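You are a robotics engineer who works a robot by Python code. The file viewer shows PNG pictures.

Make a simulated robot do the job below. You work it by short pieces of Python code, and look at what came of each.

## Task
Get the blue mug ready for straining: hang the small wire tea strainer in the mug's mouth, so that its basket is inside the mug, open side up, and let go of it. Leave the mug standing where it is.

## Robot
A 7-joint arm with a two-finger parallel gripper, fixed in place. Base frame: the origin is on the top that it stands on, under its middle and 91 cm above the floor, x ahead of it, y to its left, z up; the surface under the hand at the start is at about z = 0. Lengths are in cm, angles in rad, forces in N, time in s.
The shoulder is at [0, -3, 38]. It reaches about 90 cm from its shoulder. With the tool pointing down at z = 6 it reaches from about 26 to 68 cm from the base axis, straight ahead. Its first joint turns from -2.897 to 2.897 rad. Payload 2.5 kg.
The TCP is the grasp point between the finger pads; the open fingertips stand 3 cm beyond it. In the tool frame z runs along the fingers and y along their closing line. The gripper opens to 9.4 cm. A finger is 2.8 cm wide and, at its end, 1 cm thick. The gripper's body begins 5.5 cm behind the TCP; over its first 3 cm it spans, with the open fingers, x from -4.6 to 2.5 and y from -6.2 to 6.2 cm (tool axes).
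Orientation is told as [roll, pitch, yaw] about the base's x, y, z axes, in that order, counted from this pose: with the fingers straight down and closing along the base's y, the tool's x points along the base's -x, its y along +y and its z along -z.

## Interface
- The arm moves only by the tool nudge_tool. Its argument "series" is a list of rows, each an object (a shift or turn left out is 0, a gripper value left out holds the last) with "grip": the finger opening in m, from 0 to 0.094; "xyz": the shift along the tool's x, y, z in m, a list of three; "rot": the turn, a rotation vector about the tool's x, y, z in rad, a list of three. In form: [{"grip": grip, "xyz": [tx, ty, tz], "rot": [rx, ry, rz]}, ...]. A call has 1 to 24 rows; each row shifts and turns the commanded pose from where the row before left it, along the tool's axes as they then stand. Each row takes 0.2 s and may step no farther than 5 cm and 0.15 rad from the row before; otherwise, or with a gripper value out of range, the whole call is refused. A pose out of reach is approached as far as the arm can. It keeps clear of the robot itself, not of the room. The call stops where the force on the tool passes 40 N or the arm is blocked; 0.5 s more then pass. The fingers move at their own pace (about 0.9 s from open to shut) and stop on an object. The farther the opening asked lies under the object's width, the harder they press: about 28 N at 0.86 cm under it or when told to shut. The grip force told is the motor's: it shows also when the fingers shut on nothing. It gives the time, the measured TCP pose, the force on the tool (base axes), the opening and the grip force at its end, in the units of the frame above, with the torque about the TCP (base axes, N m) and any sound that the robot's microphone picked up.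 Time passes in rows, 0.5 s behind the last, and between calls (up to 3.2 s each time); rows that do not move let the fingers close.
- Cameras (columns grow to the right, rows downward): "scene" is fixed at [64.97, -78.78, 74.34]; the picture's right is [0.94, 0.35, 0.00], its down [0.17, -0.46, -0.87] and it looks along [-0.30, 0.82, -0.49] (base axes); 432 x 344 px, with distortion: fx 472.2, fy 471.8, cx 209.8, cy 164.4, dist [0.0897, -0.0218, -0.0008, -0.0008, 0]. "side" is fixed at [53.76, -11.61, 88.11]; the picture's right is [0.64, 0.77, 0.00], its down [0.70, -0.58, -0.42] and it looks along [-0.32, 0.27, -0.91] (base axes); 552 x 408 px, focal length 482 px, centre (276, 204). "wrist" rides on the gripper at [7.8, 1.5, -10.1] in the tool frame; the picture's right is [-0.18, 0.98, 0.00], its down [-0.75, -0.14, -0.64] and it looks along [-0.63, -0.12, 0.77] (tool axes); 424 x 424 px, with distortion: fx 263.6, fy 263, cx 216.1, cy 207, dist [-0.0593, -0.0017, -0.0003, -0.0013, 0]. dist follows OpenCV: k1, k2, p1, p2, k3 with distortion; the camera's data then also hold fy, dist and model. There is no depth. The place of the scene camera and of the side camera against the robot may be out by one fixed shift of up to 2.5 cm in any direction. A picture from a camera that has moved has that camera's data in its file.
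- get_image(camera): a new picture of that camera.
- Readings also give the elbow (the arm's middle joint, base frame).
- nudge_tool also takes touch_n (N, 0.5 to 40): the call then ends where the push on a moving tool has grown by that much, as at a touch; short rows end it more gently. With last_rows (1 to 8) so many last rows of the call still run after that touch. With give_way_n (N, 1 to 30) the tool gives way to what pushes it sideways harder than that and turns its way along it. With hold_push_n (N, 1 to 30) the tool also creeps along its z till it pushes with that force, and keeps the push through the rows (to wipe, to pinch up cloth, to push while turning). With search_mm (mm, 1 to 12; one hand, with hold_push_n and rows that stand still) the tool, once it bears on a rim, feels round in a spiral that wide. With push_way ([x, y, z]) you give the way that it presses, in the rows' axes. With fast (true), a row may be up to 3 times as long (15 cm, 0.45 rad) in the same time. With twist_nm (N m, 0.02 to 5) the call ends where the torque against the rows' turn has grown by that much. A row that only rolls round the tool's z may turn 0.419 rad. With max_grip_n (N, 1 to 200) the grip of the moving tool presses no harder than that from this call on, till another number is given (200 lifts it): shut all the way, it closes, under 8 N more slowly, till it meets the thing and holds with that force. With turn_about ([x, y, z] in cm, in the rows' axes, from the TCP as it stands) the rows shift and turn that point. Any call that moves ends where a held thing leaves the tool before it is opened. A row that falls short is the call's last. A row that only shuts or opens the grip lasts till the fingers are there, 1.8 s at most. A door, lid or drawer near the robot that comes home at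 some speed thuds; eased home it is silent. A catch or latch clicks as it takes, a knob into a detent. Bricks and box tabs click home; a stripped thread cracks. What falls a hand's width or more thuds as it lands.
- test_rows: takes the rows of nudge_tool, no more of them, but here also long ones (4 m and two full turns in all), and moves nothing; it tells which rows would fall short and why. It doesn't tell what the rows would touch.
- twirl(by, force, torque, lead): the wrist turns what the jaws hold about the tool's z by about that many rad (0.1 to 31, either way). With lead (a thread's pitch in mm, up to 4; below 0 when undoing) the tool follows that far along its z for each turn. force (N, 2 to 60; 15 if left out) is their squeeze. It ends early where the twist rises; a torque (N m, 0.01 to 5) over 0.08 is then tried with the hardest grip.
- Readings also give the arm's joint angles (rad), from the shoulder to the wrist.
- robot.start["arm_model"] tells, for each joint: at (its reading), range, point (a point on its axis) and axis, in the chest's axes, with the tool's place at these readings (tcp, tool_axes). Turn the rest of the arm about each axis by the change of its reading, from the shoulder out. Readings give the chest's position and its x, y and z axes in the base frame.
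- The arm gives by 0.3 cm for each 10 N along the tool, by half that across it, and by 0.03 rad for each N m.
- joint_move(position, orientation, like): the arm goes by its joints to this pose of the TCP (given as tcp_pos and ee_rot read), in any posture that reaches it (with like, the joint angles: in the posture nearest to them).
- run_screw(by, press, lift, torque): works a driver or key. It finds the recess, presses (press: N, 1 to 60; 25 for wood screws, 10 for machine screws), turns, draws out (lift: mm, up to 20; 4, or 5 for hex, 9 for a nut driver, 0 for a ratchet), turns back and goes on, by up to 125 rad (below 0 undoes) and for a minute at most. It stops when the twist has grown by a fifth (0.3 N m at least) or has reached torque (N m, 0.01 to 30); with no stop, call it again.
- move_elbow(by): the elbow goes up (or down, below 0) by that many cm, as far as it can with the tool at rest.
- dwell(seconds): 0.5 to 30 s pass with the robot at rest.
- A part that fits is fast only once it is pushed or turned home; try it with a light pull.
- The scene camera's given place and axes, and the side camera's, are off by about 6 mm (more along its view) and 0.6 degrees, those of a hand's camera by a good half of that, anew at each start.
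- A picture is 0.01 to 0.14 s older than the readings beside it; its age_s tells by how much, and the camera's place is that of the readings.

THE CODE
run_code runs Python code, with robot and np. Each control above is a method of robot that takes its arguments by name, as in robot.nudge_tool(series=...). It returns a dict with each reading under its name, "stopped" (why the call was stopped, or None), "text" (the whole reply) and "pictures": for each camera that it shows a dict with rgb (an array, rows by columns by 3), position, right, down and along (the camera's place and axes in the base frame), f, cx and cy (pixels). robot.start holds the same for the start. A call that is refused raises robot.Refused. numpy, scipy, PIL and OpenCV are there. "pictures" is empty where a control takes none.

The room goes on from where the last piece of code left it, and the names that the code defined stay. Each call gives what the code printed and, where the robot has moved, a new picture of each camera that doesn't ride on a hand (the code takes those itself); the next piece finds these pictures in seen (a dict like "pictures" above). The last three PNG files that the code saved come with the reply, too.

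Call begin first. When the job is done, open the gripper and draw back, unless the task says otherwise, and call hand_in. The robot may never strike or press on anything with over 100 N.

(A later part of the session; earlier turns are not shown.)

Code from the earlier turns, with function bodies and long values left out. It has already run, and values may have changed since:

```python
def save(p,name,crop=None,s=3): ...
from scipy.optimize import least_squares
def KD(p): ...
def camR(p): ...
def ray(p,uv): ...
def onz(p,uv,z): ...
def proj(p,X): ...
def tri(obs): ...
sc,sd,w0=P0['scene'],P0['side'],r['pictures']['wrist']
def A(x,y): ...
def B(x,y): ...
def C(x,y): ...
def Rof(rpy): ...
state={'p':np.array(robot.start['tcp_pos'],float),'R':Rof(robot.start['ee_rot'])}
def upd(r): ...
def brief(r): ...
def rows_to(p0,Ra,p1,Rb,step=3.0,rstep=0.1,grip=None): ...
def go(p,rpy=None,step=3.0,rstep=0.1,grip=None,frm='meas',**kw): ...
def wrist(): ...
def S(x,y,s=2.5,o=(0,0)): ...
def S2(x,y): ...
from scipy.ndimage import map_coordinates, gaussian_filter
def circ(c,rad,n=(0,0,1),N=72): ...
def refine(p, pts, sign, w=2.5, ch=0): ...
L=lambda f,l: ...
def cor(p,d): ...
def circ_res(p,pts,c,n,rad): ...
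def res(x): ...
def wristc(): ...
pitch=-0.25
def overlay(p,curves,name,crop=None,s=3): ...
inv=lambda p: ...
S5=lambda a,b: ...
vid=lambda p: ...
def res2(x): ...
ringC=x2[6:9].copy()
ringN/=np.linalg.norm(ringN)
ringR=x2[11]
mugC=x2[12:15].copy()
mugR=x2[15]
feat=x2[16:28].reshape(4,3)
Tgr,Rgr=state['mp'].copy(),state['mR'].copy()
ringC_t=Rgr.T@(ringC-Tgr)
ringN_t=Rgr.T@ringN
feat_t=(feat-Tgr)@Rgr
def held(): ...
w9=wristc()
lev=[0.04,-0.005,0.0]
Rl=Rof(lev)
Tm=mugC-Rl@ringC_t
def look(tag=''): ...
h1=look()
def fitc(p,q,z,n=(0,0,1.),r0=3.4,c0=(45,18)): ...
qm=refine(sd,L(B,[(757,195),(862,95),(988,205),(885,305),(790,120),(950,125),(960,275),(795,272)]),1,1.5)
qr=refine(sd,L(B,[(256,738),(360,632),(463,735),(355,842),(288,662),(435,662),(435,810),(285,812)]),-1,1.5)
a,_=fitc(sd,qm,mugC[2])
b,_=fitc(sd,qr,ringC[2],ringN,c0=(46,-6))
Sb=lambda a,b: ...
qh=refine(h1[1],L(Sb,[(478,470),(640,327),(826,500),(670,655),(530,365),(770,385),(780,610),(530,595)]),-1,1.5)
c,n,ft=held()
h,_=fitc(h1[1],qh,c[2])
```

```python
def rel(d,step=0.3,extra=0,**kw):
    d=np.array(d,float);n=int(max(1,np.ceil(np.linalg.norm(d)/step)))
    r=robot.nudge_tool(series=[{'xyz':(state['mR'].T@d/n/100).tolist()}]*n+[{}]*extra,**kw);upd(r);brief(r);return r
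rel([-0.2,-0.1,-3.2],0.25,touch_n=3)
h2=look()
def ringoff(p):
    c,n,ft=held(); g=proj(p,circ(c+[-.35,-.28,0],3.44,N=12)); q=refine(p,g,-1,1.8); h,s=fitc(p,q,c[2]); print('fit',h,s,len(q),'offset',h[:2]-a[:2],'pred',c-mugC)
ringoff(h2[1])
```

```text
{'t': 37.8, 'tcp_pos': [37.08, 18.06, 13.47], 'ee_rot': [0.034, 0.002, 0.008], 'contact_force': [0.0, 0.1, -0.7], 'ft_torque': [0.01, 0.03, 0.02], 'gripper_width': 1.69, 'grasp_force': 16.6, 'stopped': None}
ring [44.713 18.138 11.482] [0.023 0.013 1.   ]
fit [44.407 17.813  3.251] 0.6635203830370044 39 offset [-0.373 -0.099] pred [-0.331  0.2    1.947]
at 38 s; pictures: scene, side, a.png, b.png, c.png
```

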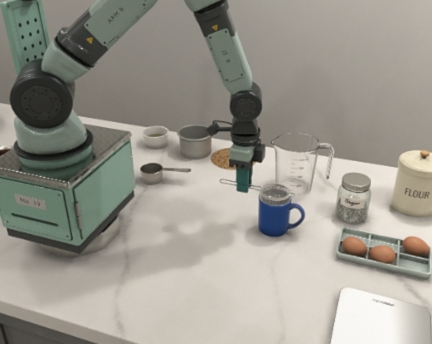

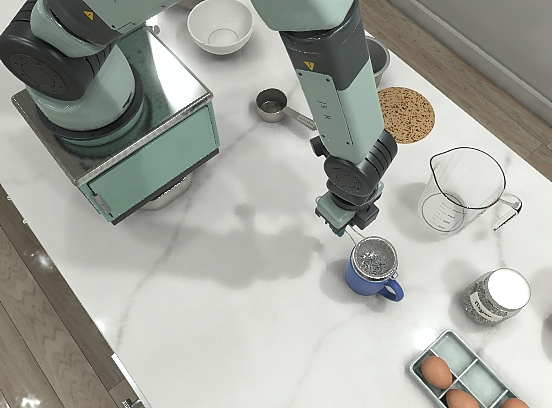

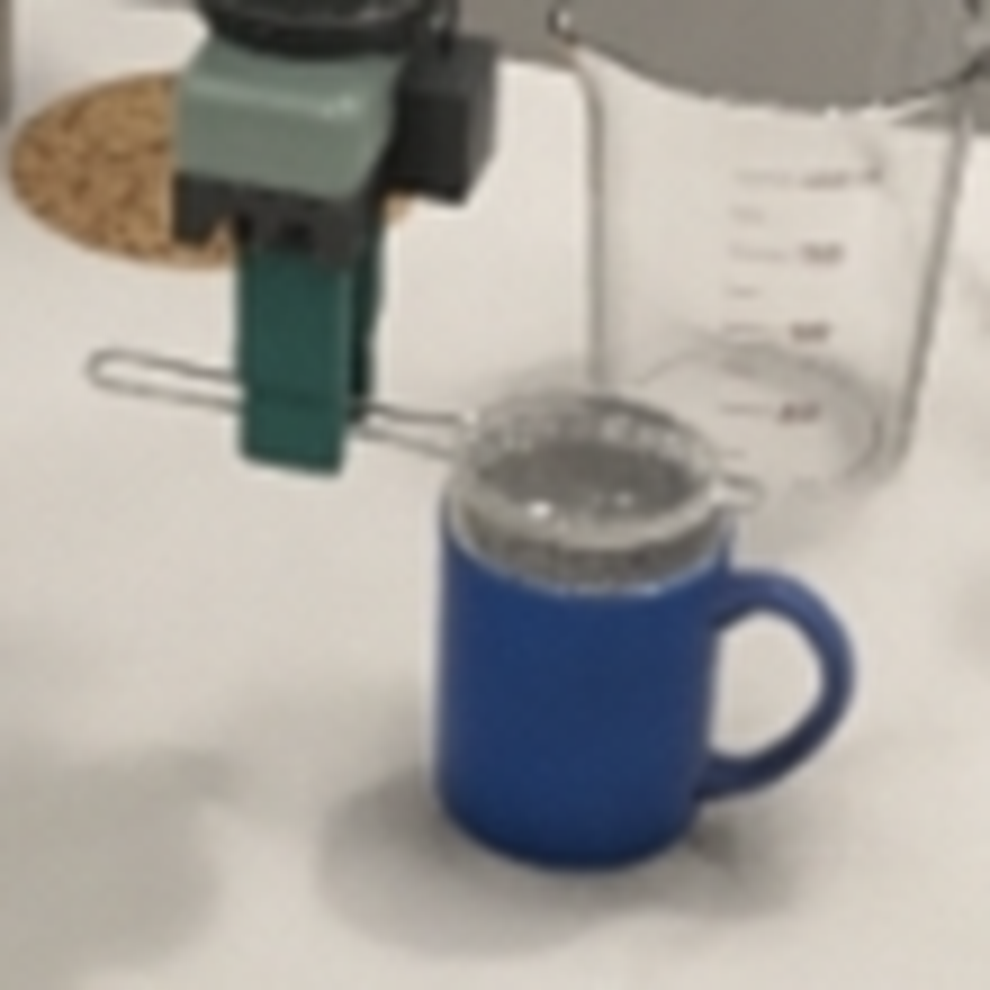

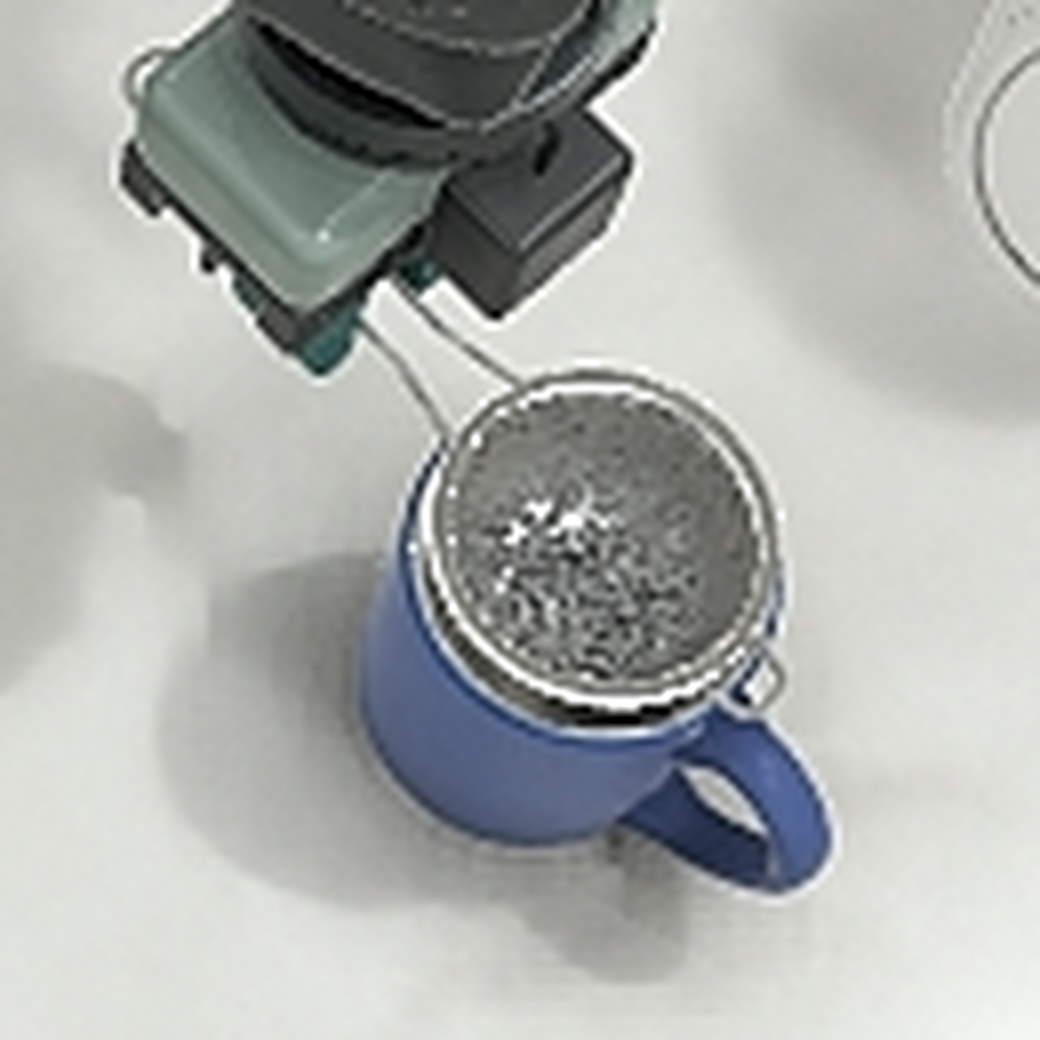

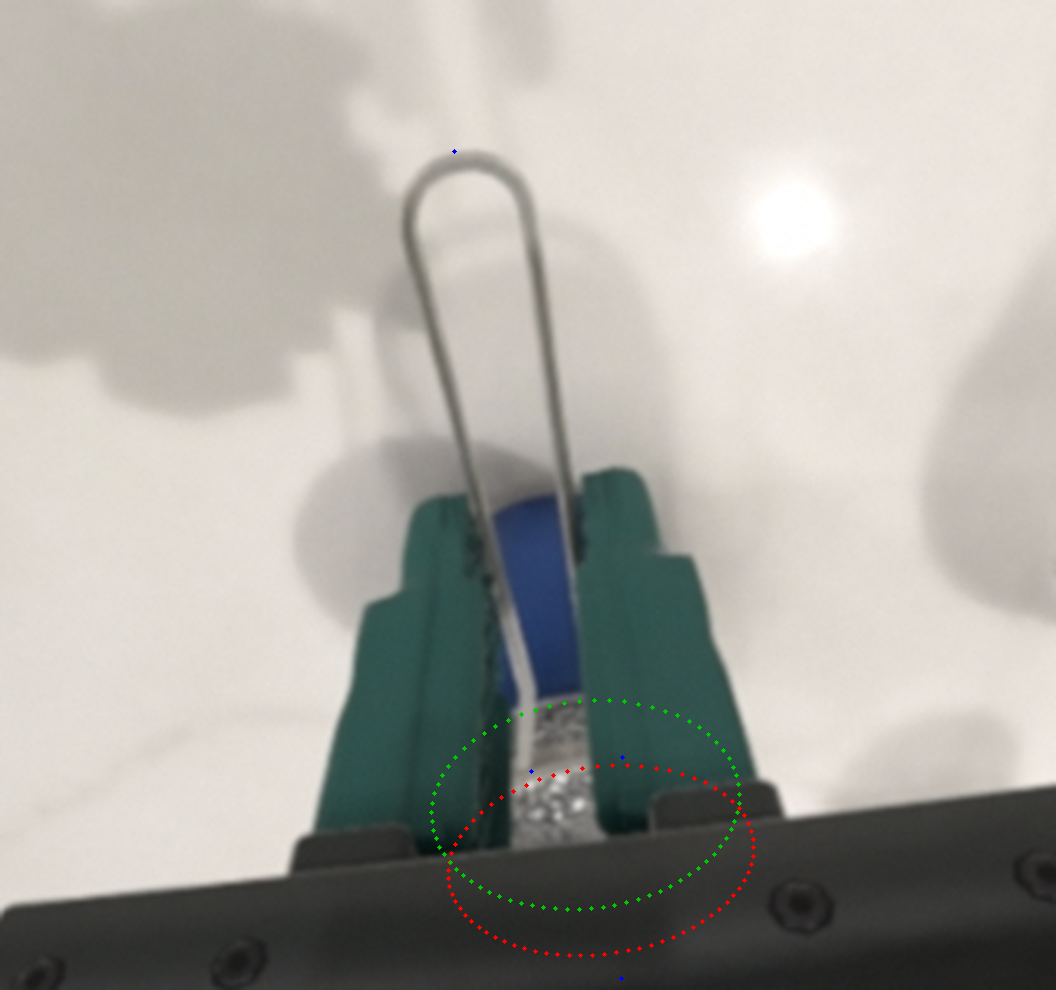

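```python
rel([0.35,0,0],0.12,extra=1)
rel([0,0,-1.0],0.12,extra=2)
h3=look()
c,n,ft=held();print(c-mugC)
```

```text
{'t': 38.7, 'tcp_pos': [37.48, 17.82, 13.21], 'ee_rot': [0.034, 0.002, 0.008], 'contact_force': [0.4, 0.5, -0.7], 'ft_torque': [-0.02, 0.04, -0.04], 'gripper_width': 1.69, 'grasp_force': 16.2, 'stopped': None}
{'t': 41.0, 'tcp_pos': [37.57, 17.9, 12.26], 'ee_rot': [0.034, 0.002, 0.008], 'contact_force': [0.6, 0.7, -0.4], 'ft_torque': [-0.03, 0.03, -0.01], 'gripper_width': 1.69, 'grasp_force': 16.2, 'stopped': None}
ring [45.203 17.978 10.272] [0.023 0.013 1.   ]
[0.159 0.04  0.737]
at 41 s; pictures: scene, side, a.png, b.png, c.png
```

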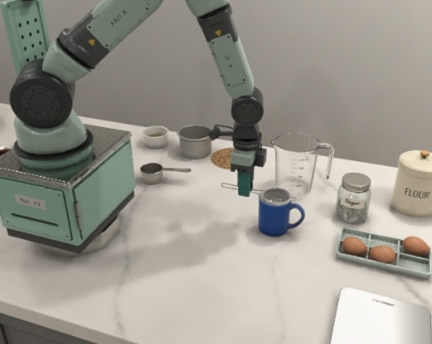

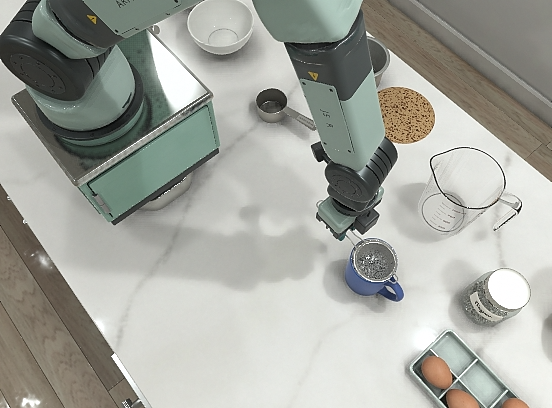

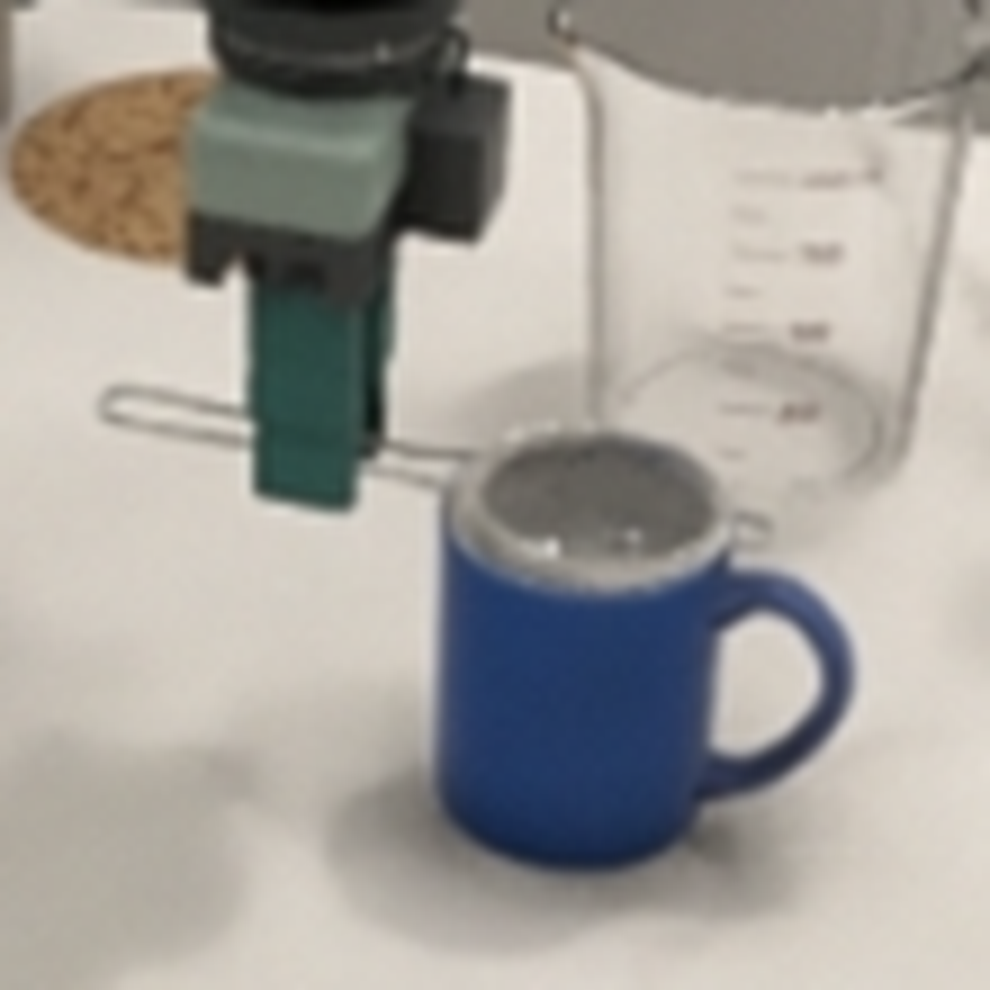

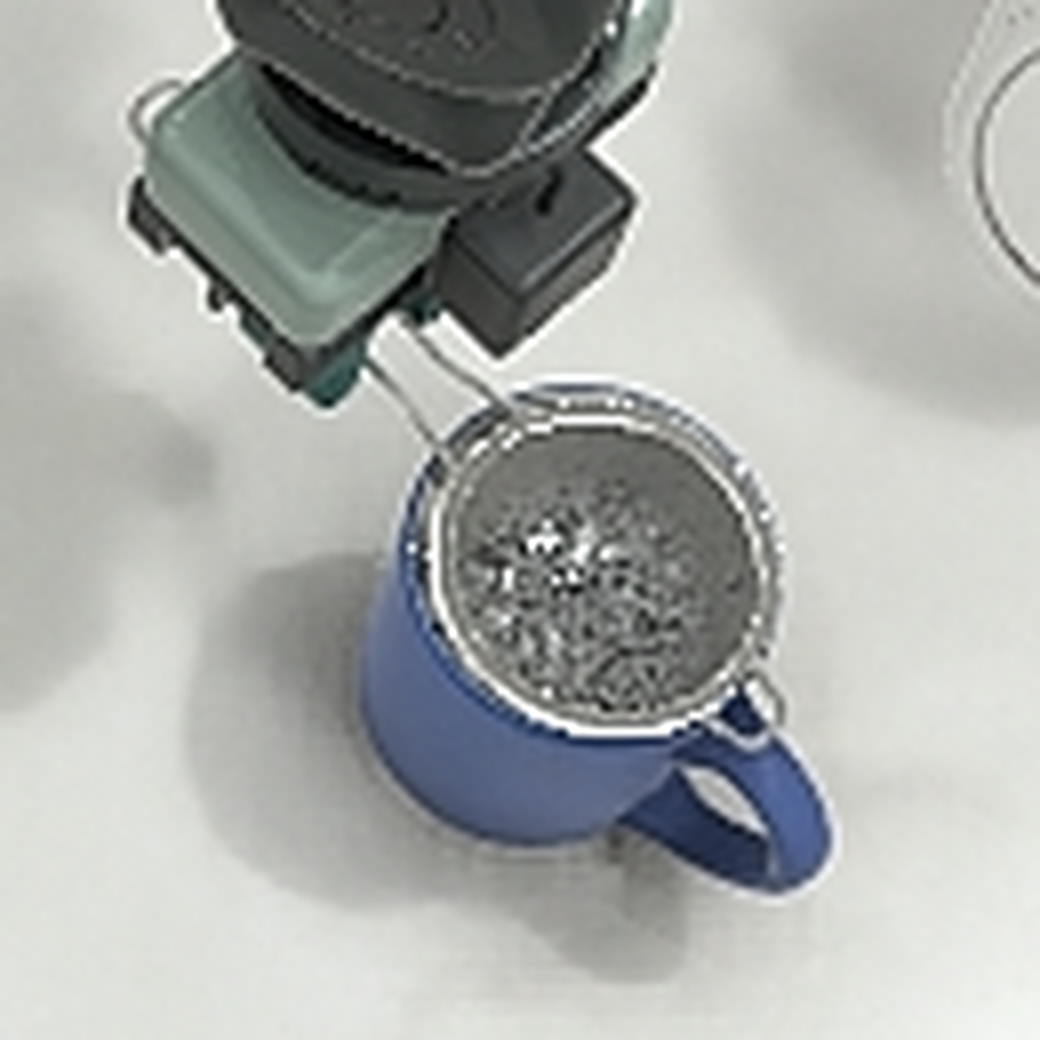

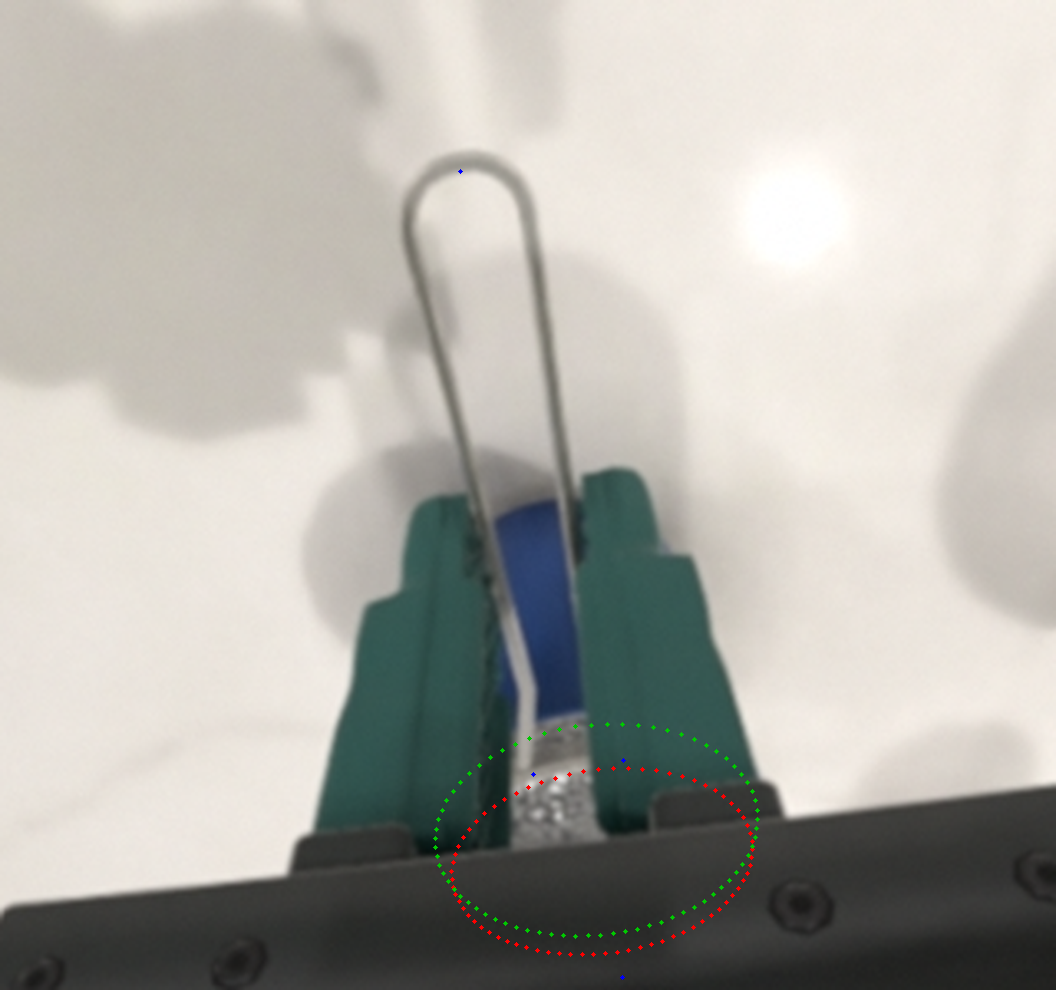

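```python
def hend(w):
    g=gaussian_filter(w['rgb'][...,0].astype(float),0.7)[35:65,199:205].mean(1); i=g.argmin(); return 35+i+0.5*(g[i-1]-g[i+1])/(g[i-1]-2*g[i]+g[i+1])
print(hend(h1[2]),hend(h3[2]))
r=robot.dwell(seconds=1);upd(r);brief(r);f0=r['contact_force'][2]
e0=hend(h3[2])
for i,d in enumerate([[-0.1,0,-0.2],[0,0,-0.15],[0,0,-0.15],[0,0,-0.15]]):
    r=rel(d,0.06,extra=4); e=hend(wrist()); print(e)
    if r['contact_force'][2]-f0>1.2 or abs(e-e0)>0.8 or r['stopped']: break
h4=look()
```

```text
48.96781772759368 49.099265088327655
{'t': 42.0, 'tcp_pos': [37.57, 17.9, 12.26], 'ee_rot': [0.034, 0.002, 0.008], 'contact_force': [-0.6, 0.6, -0.3], 'ft_torque': [0.02, -0.01, 0.03], 'gripper_width': 1.69, 'grasp_force': 15.9, 'stopped': None}
{'t': 43.7, 'tcp_pos': [37.46, 17.8, 12.11], 'ee_rot': [0.034, 0.002, 0.01], 'contact_force': [-0.4, 0.8, 0.7], 'ft_torque': [-0.01, -0.02, -0.01], 'gripper_width': 1.69, 'grasp_force': 16.1, 'stopped': None}
49.10197170176622
{'t': 45.2, 'tcp_pos': [37.51, 17.81, 11.98], 'ee_rot': [0.034, 0.002, 0.008], 'contact_force': [-1.3, 0.0, -1.0], 'ft_torque': [0.0, 0.02, 0.01], 'gripper_width': 1.69, 'grasp_force': 16.3, 'stopped': None}
49.11703730687833
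{'t': 46.7, 'tcp_pos': [37.33, 17.9, 11.95], 'ee_rot': [0.036, -0.002, 0.006], 'contact_force': [-0.5, 1.3, 1.3], 'ft_torque': [-0.02, -0.11, -0.02], 'gripper_width': 1.69, 'grasp_force': 16.3, 'stopped': None}
49.1076814316028
ring [44.971 17.967  9.992] [0.019 0.011 1.   ]
at 47 s; pictures: scene, side, a.png, b.png, c.png
```

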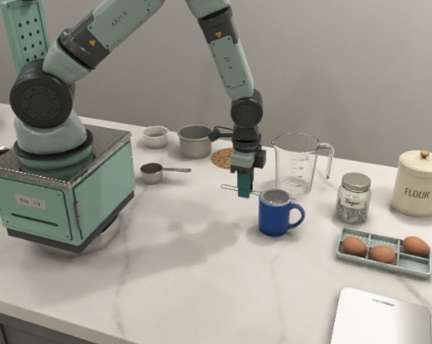

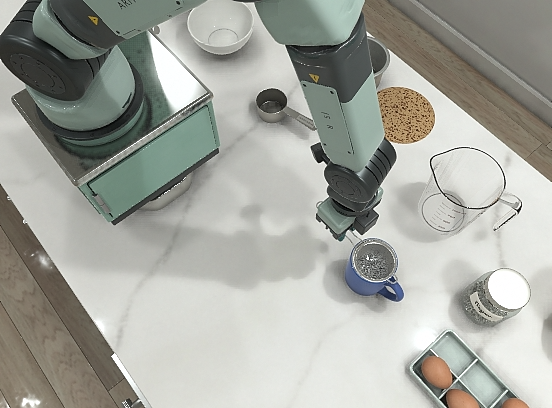

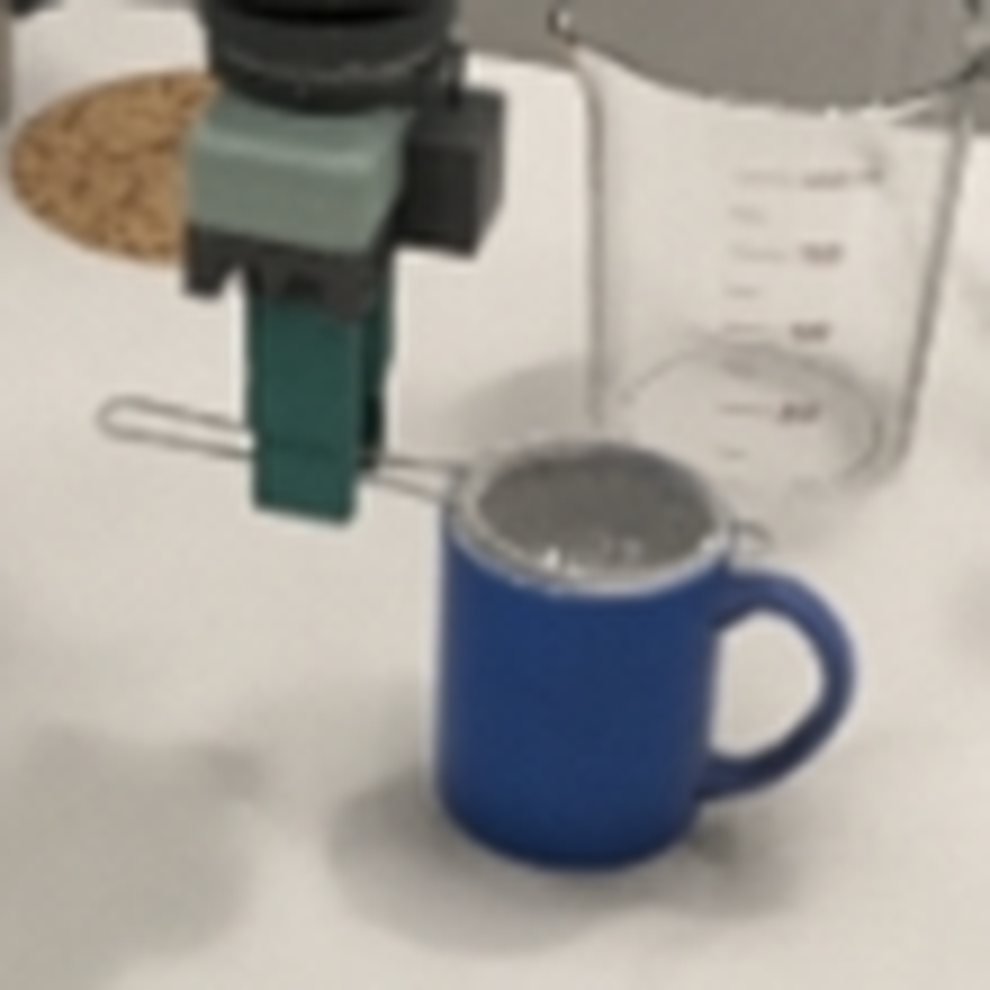

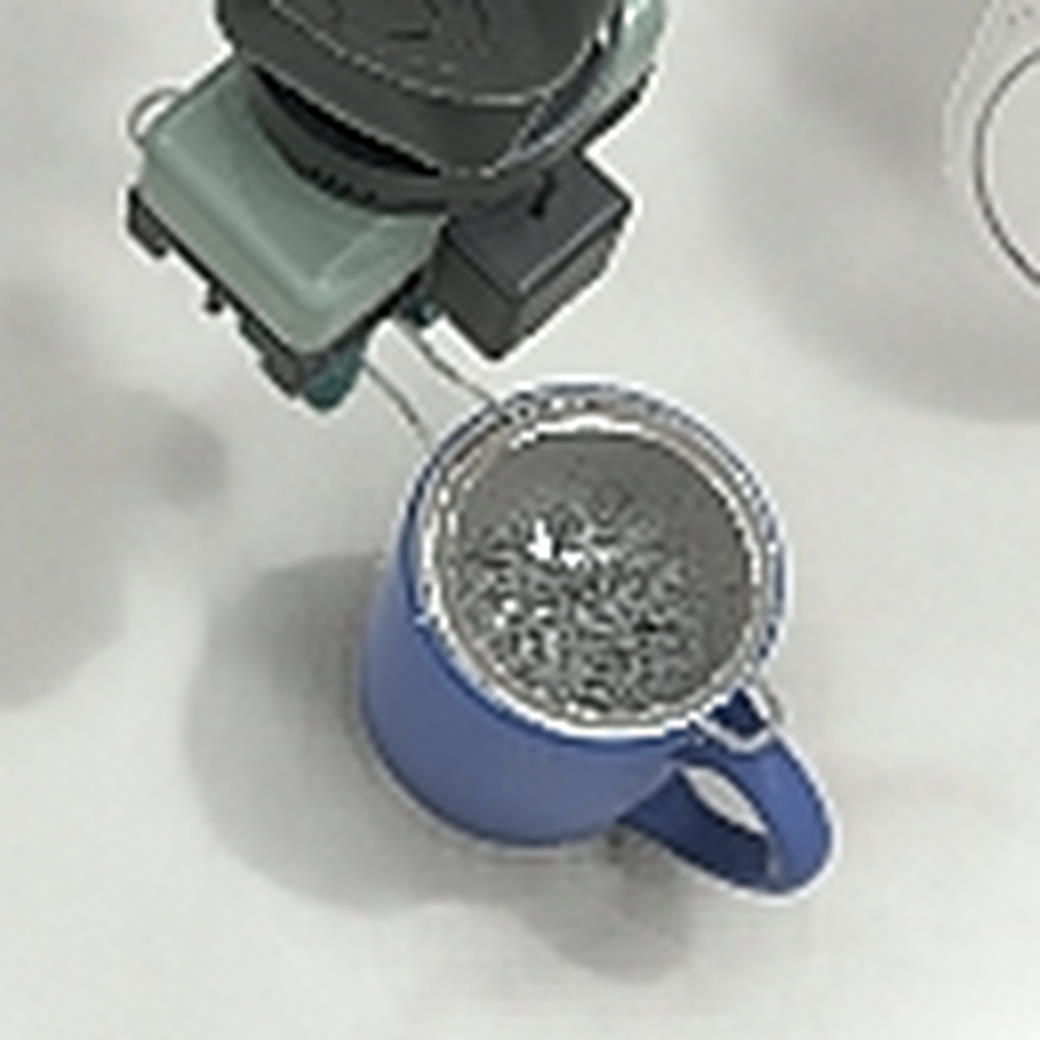

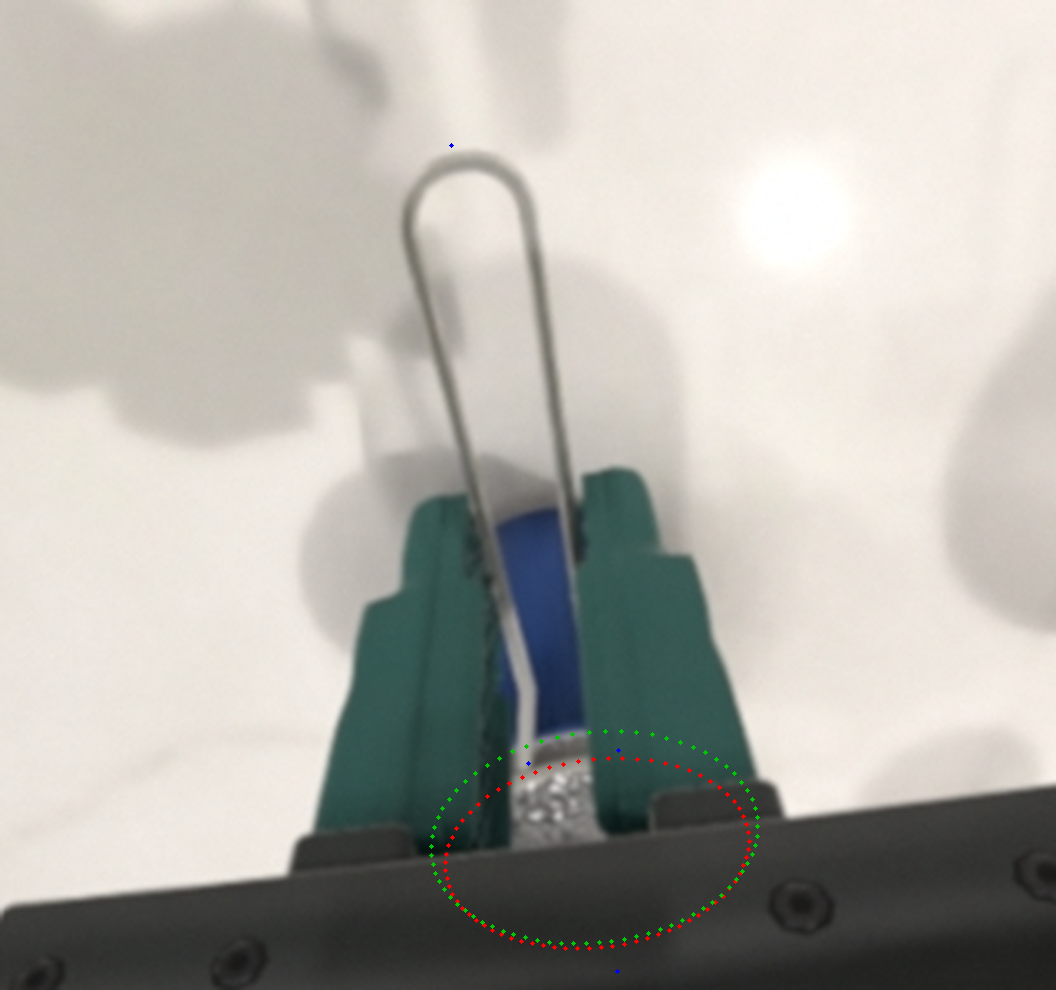

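```python
for i in range(3):
    r=robot.dwell(seconds=1.5);upd(r);brief(r)
print(hend(wrist()))
```

```text
{'t': 48.2, 'tcp_pos': [37.33, 17.9, 11.95], 'ee_rot': [0.036, -0.002, 0.006], 'contact_force': [-0.2, 0.1, 0.4], 'ft_torque': [-0.02, -0.1, 0.0], 'gripper_width': 1.69, 'grasp_force': 17.3, 'stopped': None}
{'t': 49.7, 'tcp_pos': [37.33, 17.9, 11.95], 'ee_rot': [0.036, -0.002, 0.006], 'contact_force': [0.0, 0.3, 0.5], 'ft_torque': [0.0, -0.12, -0.07], 'gripper_width': 1.69, 'grasp_force': 16.1, 'stopped': None}
{'t': 51.2, 'tcp_pos': [37.33, 17.9, 11.95], 'ee_rot': [0.036, -0.002, 0.006], 'contact_force': [-1.4, 1.0, 0.3], 'ft_torque': [0.03, -0.08, -0.02], 'gripper_width': 1.69, 'grasp_force': 16.2, 'stopped': None}
49.064487907853554
at 51 s; pictures: scene, side
```

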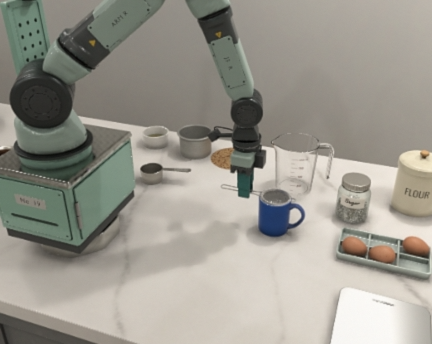

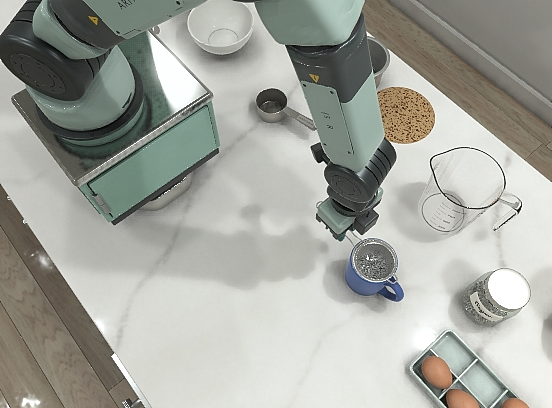

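```python
r=robot.nudge_tool(series=[{'grip':0.021},{},{},{'grip':0.026},{},{'grip':0.034},{},{}]);upd(r);brief(r);print(r['text'])
h5=look()
```

```text
{'t': 53.4, 'tcp_pos': [37.55, 17.73, 11.71], 'ee_rot': [0.045, 0.003, 0.007], 'contact_force': [0.2, 0.3, 1.2], 'ft_torque': [-0.01, -0.03, -0.03], 'gripper_width': 3.4, 'grasp_force': 0.1, 'stopped': None}
t: 53.4
tcp_pos: [37.55, 17.73, 11.71]
ee_rot: [0.045, 0.003, 0.007]
contact_force: [0.2, 0.3, 1.2]
mean force: [-0.1, 0.0, 0.22]
ft_torque: [-0.01, -0.03, -0.03]
gripper_width: 3.4
grasp_force: 0.1
joint angles: [-0.529, 0.773, -0.051, 2.03, 0.234, 0.326, 0.267]
elbow: [24.72, 11.07, 61.43]
joints allow a turn about the tool's z of: [3.491, -4.538]
chest position: [0.06, 0.06, 38.0]
chest axes: [[1.0, 0.0, 0.0], [0.0, 1.0, 0.0], [0.0, 0.0, 1.0]]
stops so far: 1, the hardest at 70 N
ring [45.181 17.822  9.715] [0.024 0.002 1.   ]
at 53 s; pictures: scene, side, a.png, b.png, c.png
```

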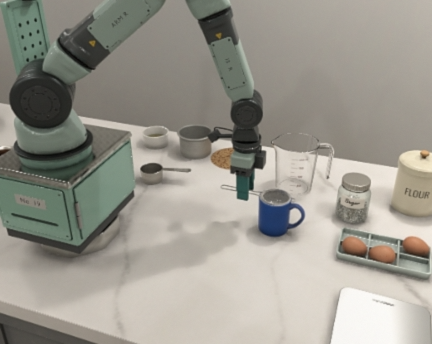

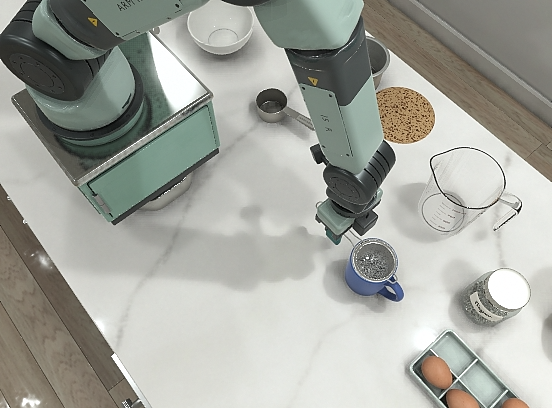

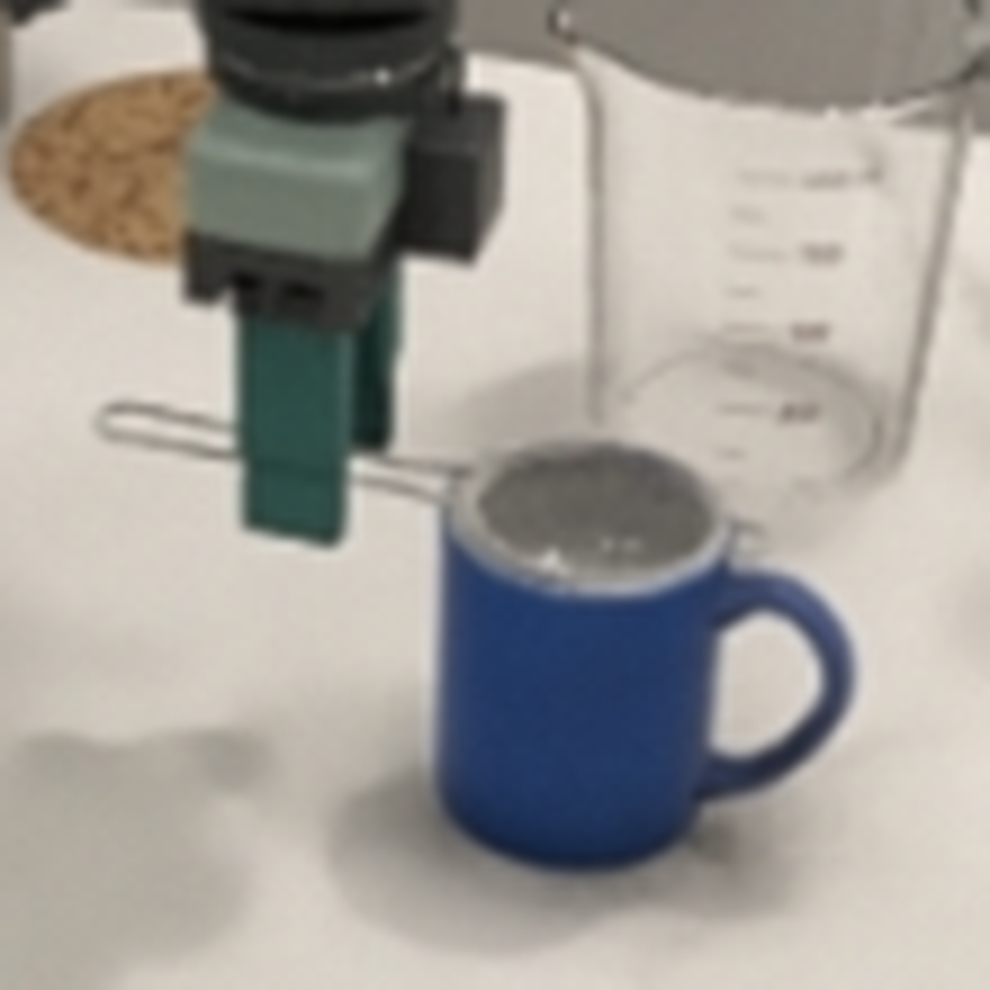

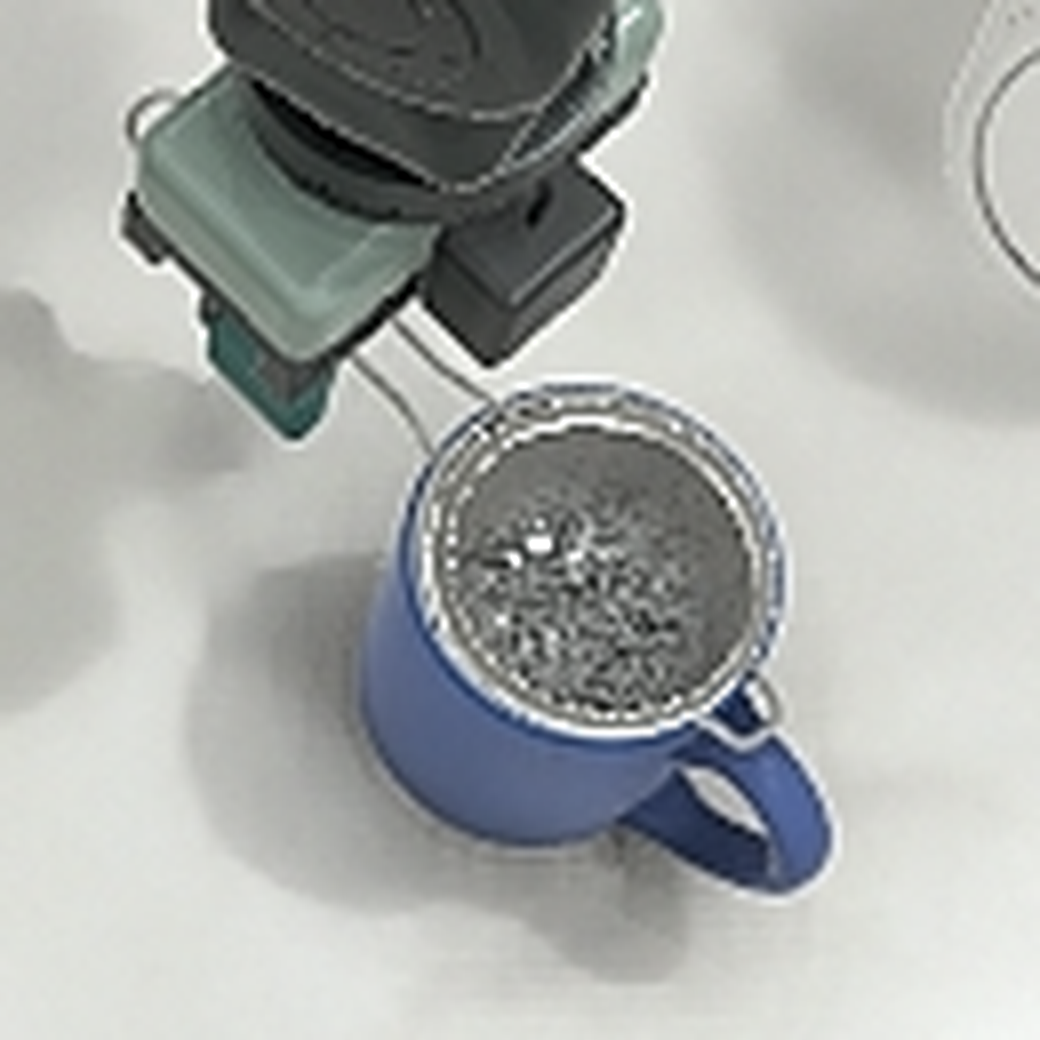

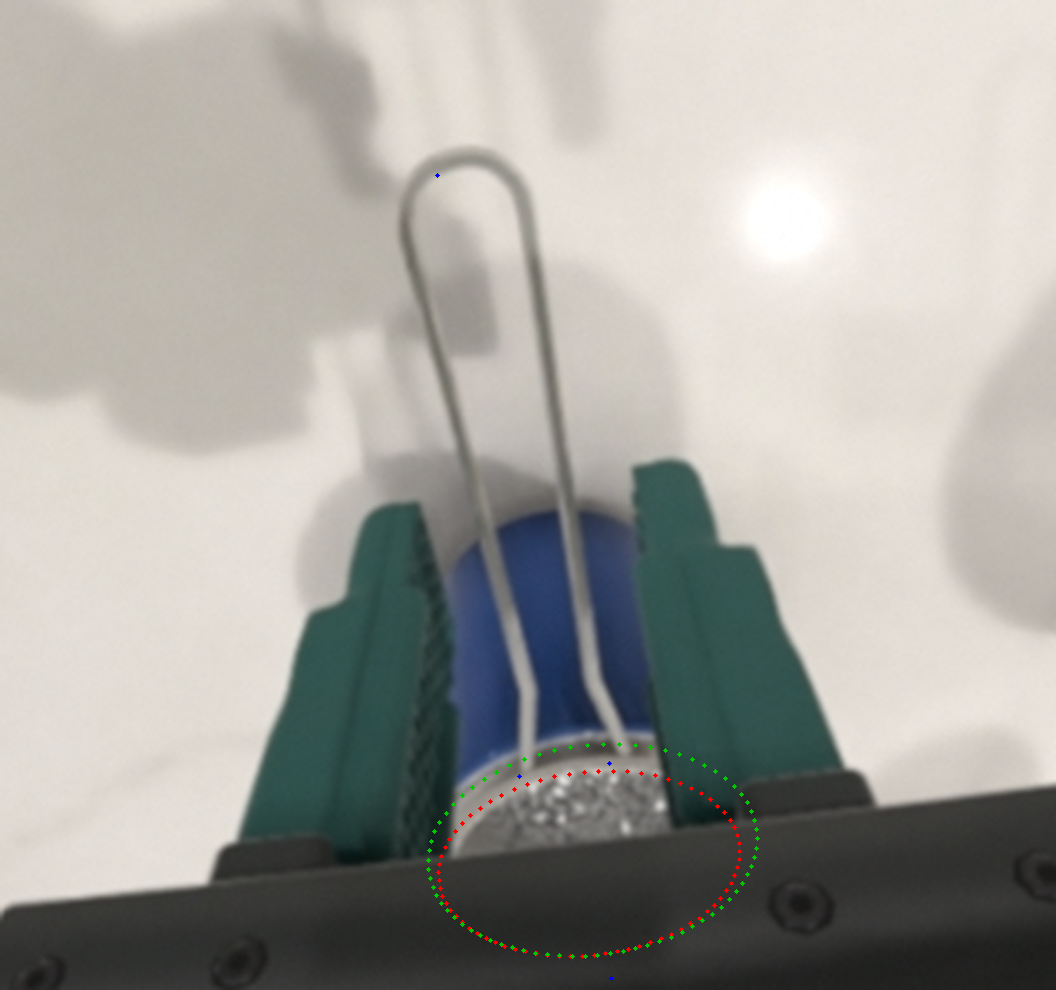

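```python
r=robot.nudge_tool(series=[{'grip':0.06},{},{}]);upd(r)
rel([0,0,6],0.8)
r=robot.nudge_tool(series=[{'grip':0.094}]);upd(r)
go([37,17,25],[0,0,0],step=2)
wf=wristc()
go([34,8,32],[0,0,0],step=2)
r=robot.dwell(seconds=5);upd(r);print(r['text'])
save(robot.get_image(camera='scene')['pictures']['scene'],'a.png',(210,140,320,250),9)
save(robot.get_image(camera='side')['pictures']['side'],'b.png',(300,190,430,320),8)
save(wf,'c.png',(100,20,340,260),4)
```

```text
{'t': 56.6, 'tcp_pos': [37.53, 17.71, 17.81], 'ee_rot': [0.045, 0.003, 0.007], 'contact_force': [1.2, 0.4, -0.6], 'ft_torque': [-0.03, 0.02, 0.01], 'gripper_width': 6.02, 'grasp_force': 0.0, 'stopped': None}
{'t': 58.7, 'tcp_pos': [36.77, 17.02, 25.06], 'ee_rot': [-0.002, -0.003, -0.002], 'contact_force': [-0.1, 0.0, -0.2], 'ft_torque': [-0.01, 0.0, 0.01], 'gripper_width': 9.4, 'grasp_force': 0.0, 'stopped': None}
{'t': 60.3, 'tcp_pos': [34.06, 8.13, 32.01], 'ee_rot': [0.0, -0.003, -0.002], 'contact_force': [-0.1, 0.1, -0.1], 'ft_torque': [0.02, 0.01, -0.02], 'gripper_width': 9.4, 'grasp_force': 0.1, 'stopped': None}
t: 65.3
tcp_pos: [34.1, 8.16, 31.97]
ee_rot: [-0.002, -0.003, -0.002]
contact_force: [-0.7, 0.3, 0.3]
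mean force: [0.06, 0.03, -0.1]
ft_torque: [0.01, -0.01, -0.03]
gripper_width: 9.4
grasp_force: 0.0
joint angles: [-0.576, 0.201, -0.286, 2.18, 0.075, 0.768, 0.243]
elbow: [9.69, 2.12, 72.78]
chest position: [0.06, 0.06, 38.0]
chest axes: [[1.0, 0.0, 0.0], [0.0, 1.0, 0.0], [0.0, 0.0, 1.0]]
stops so far: 1, the hardest at 70 N
at 65 s; pictures: scene, side, a.png, b.png, c.png
```

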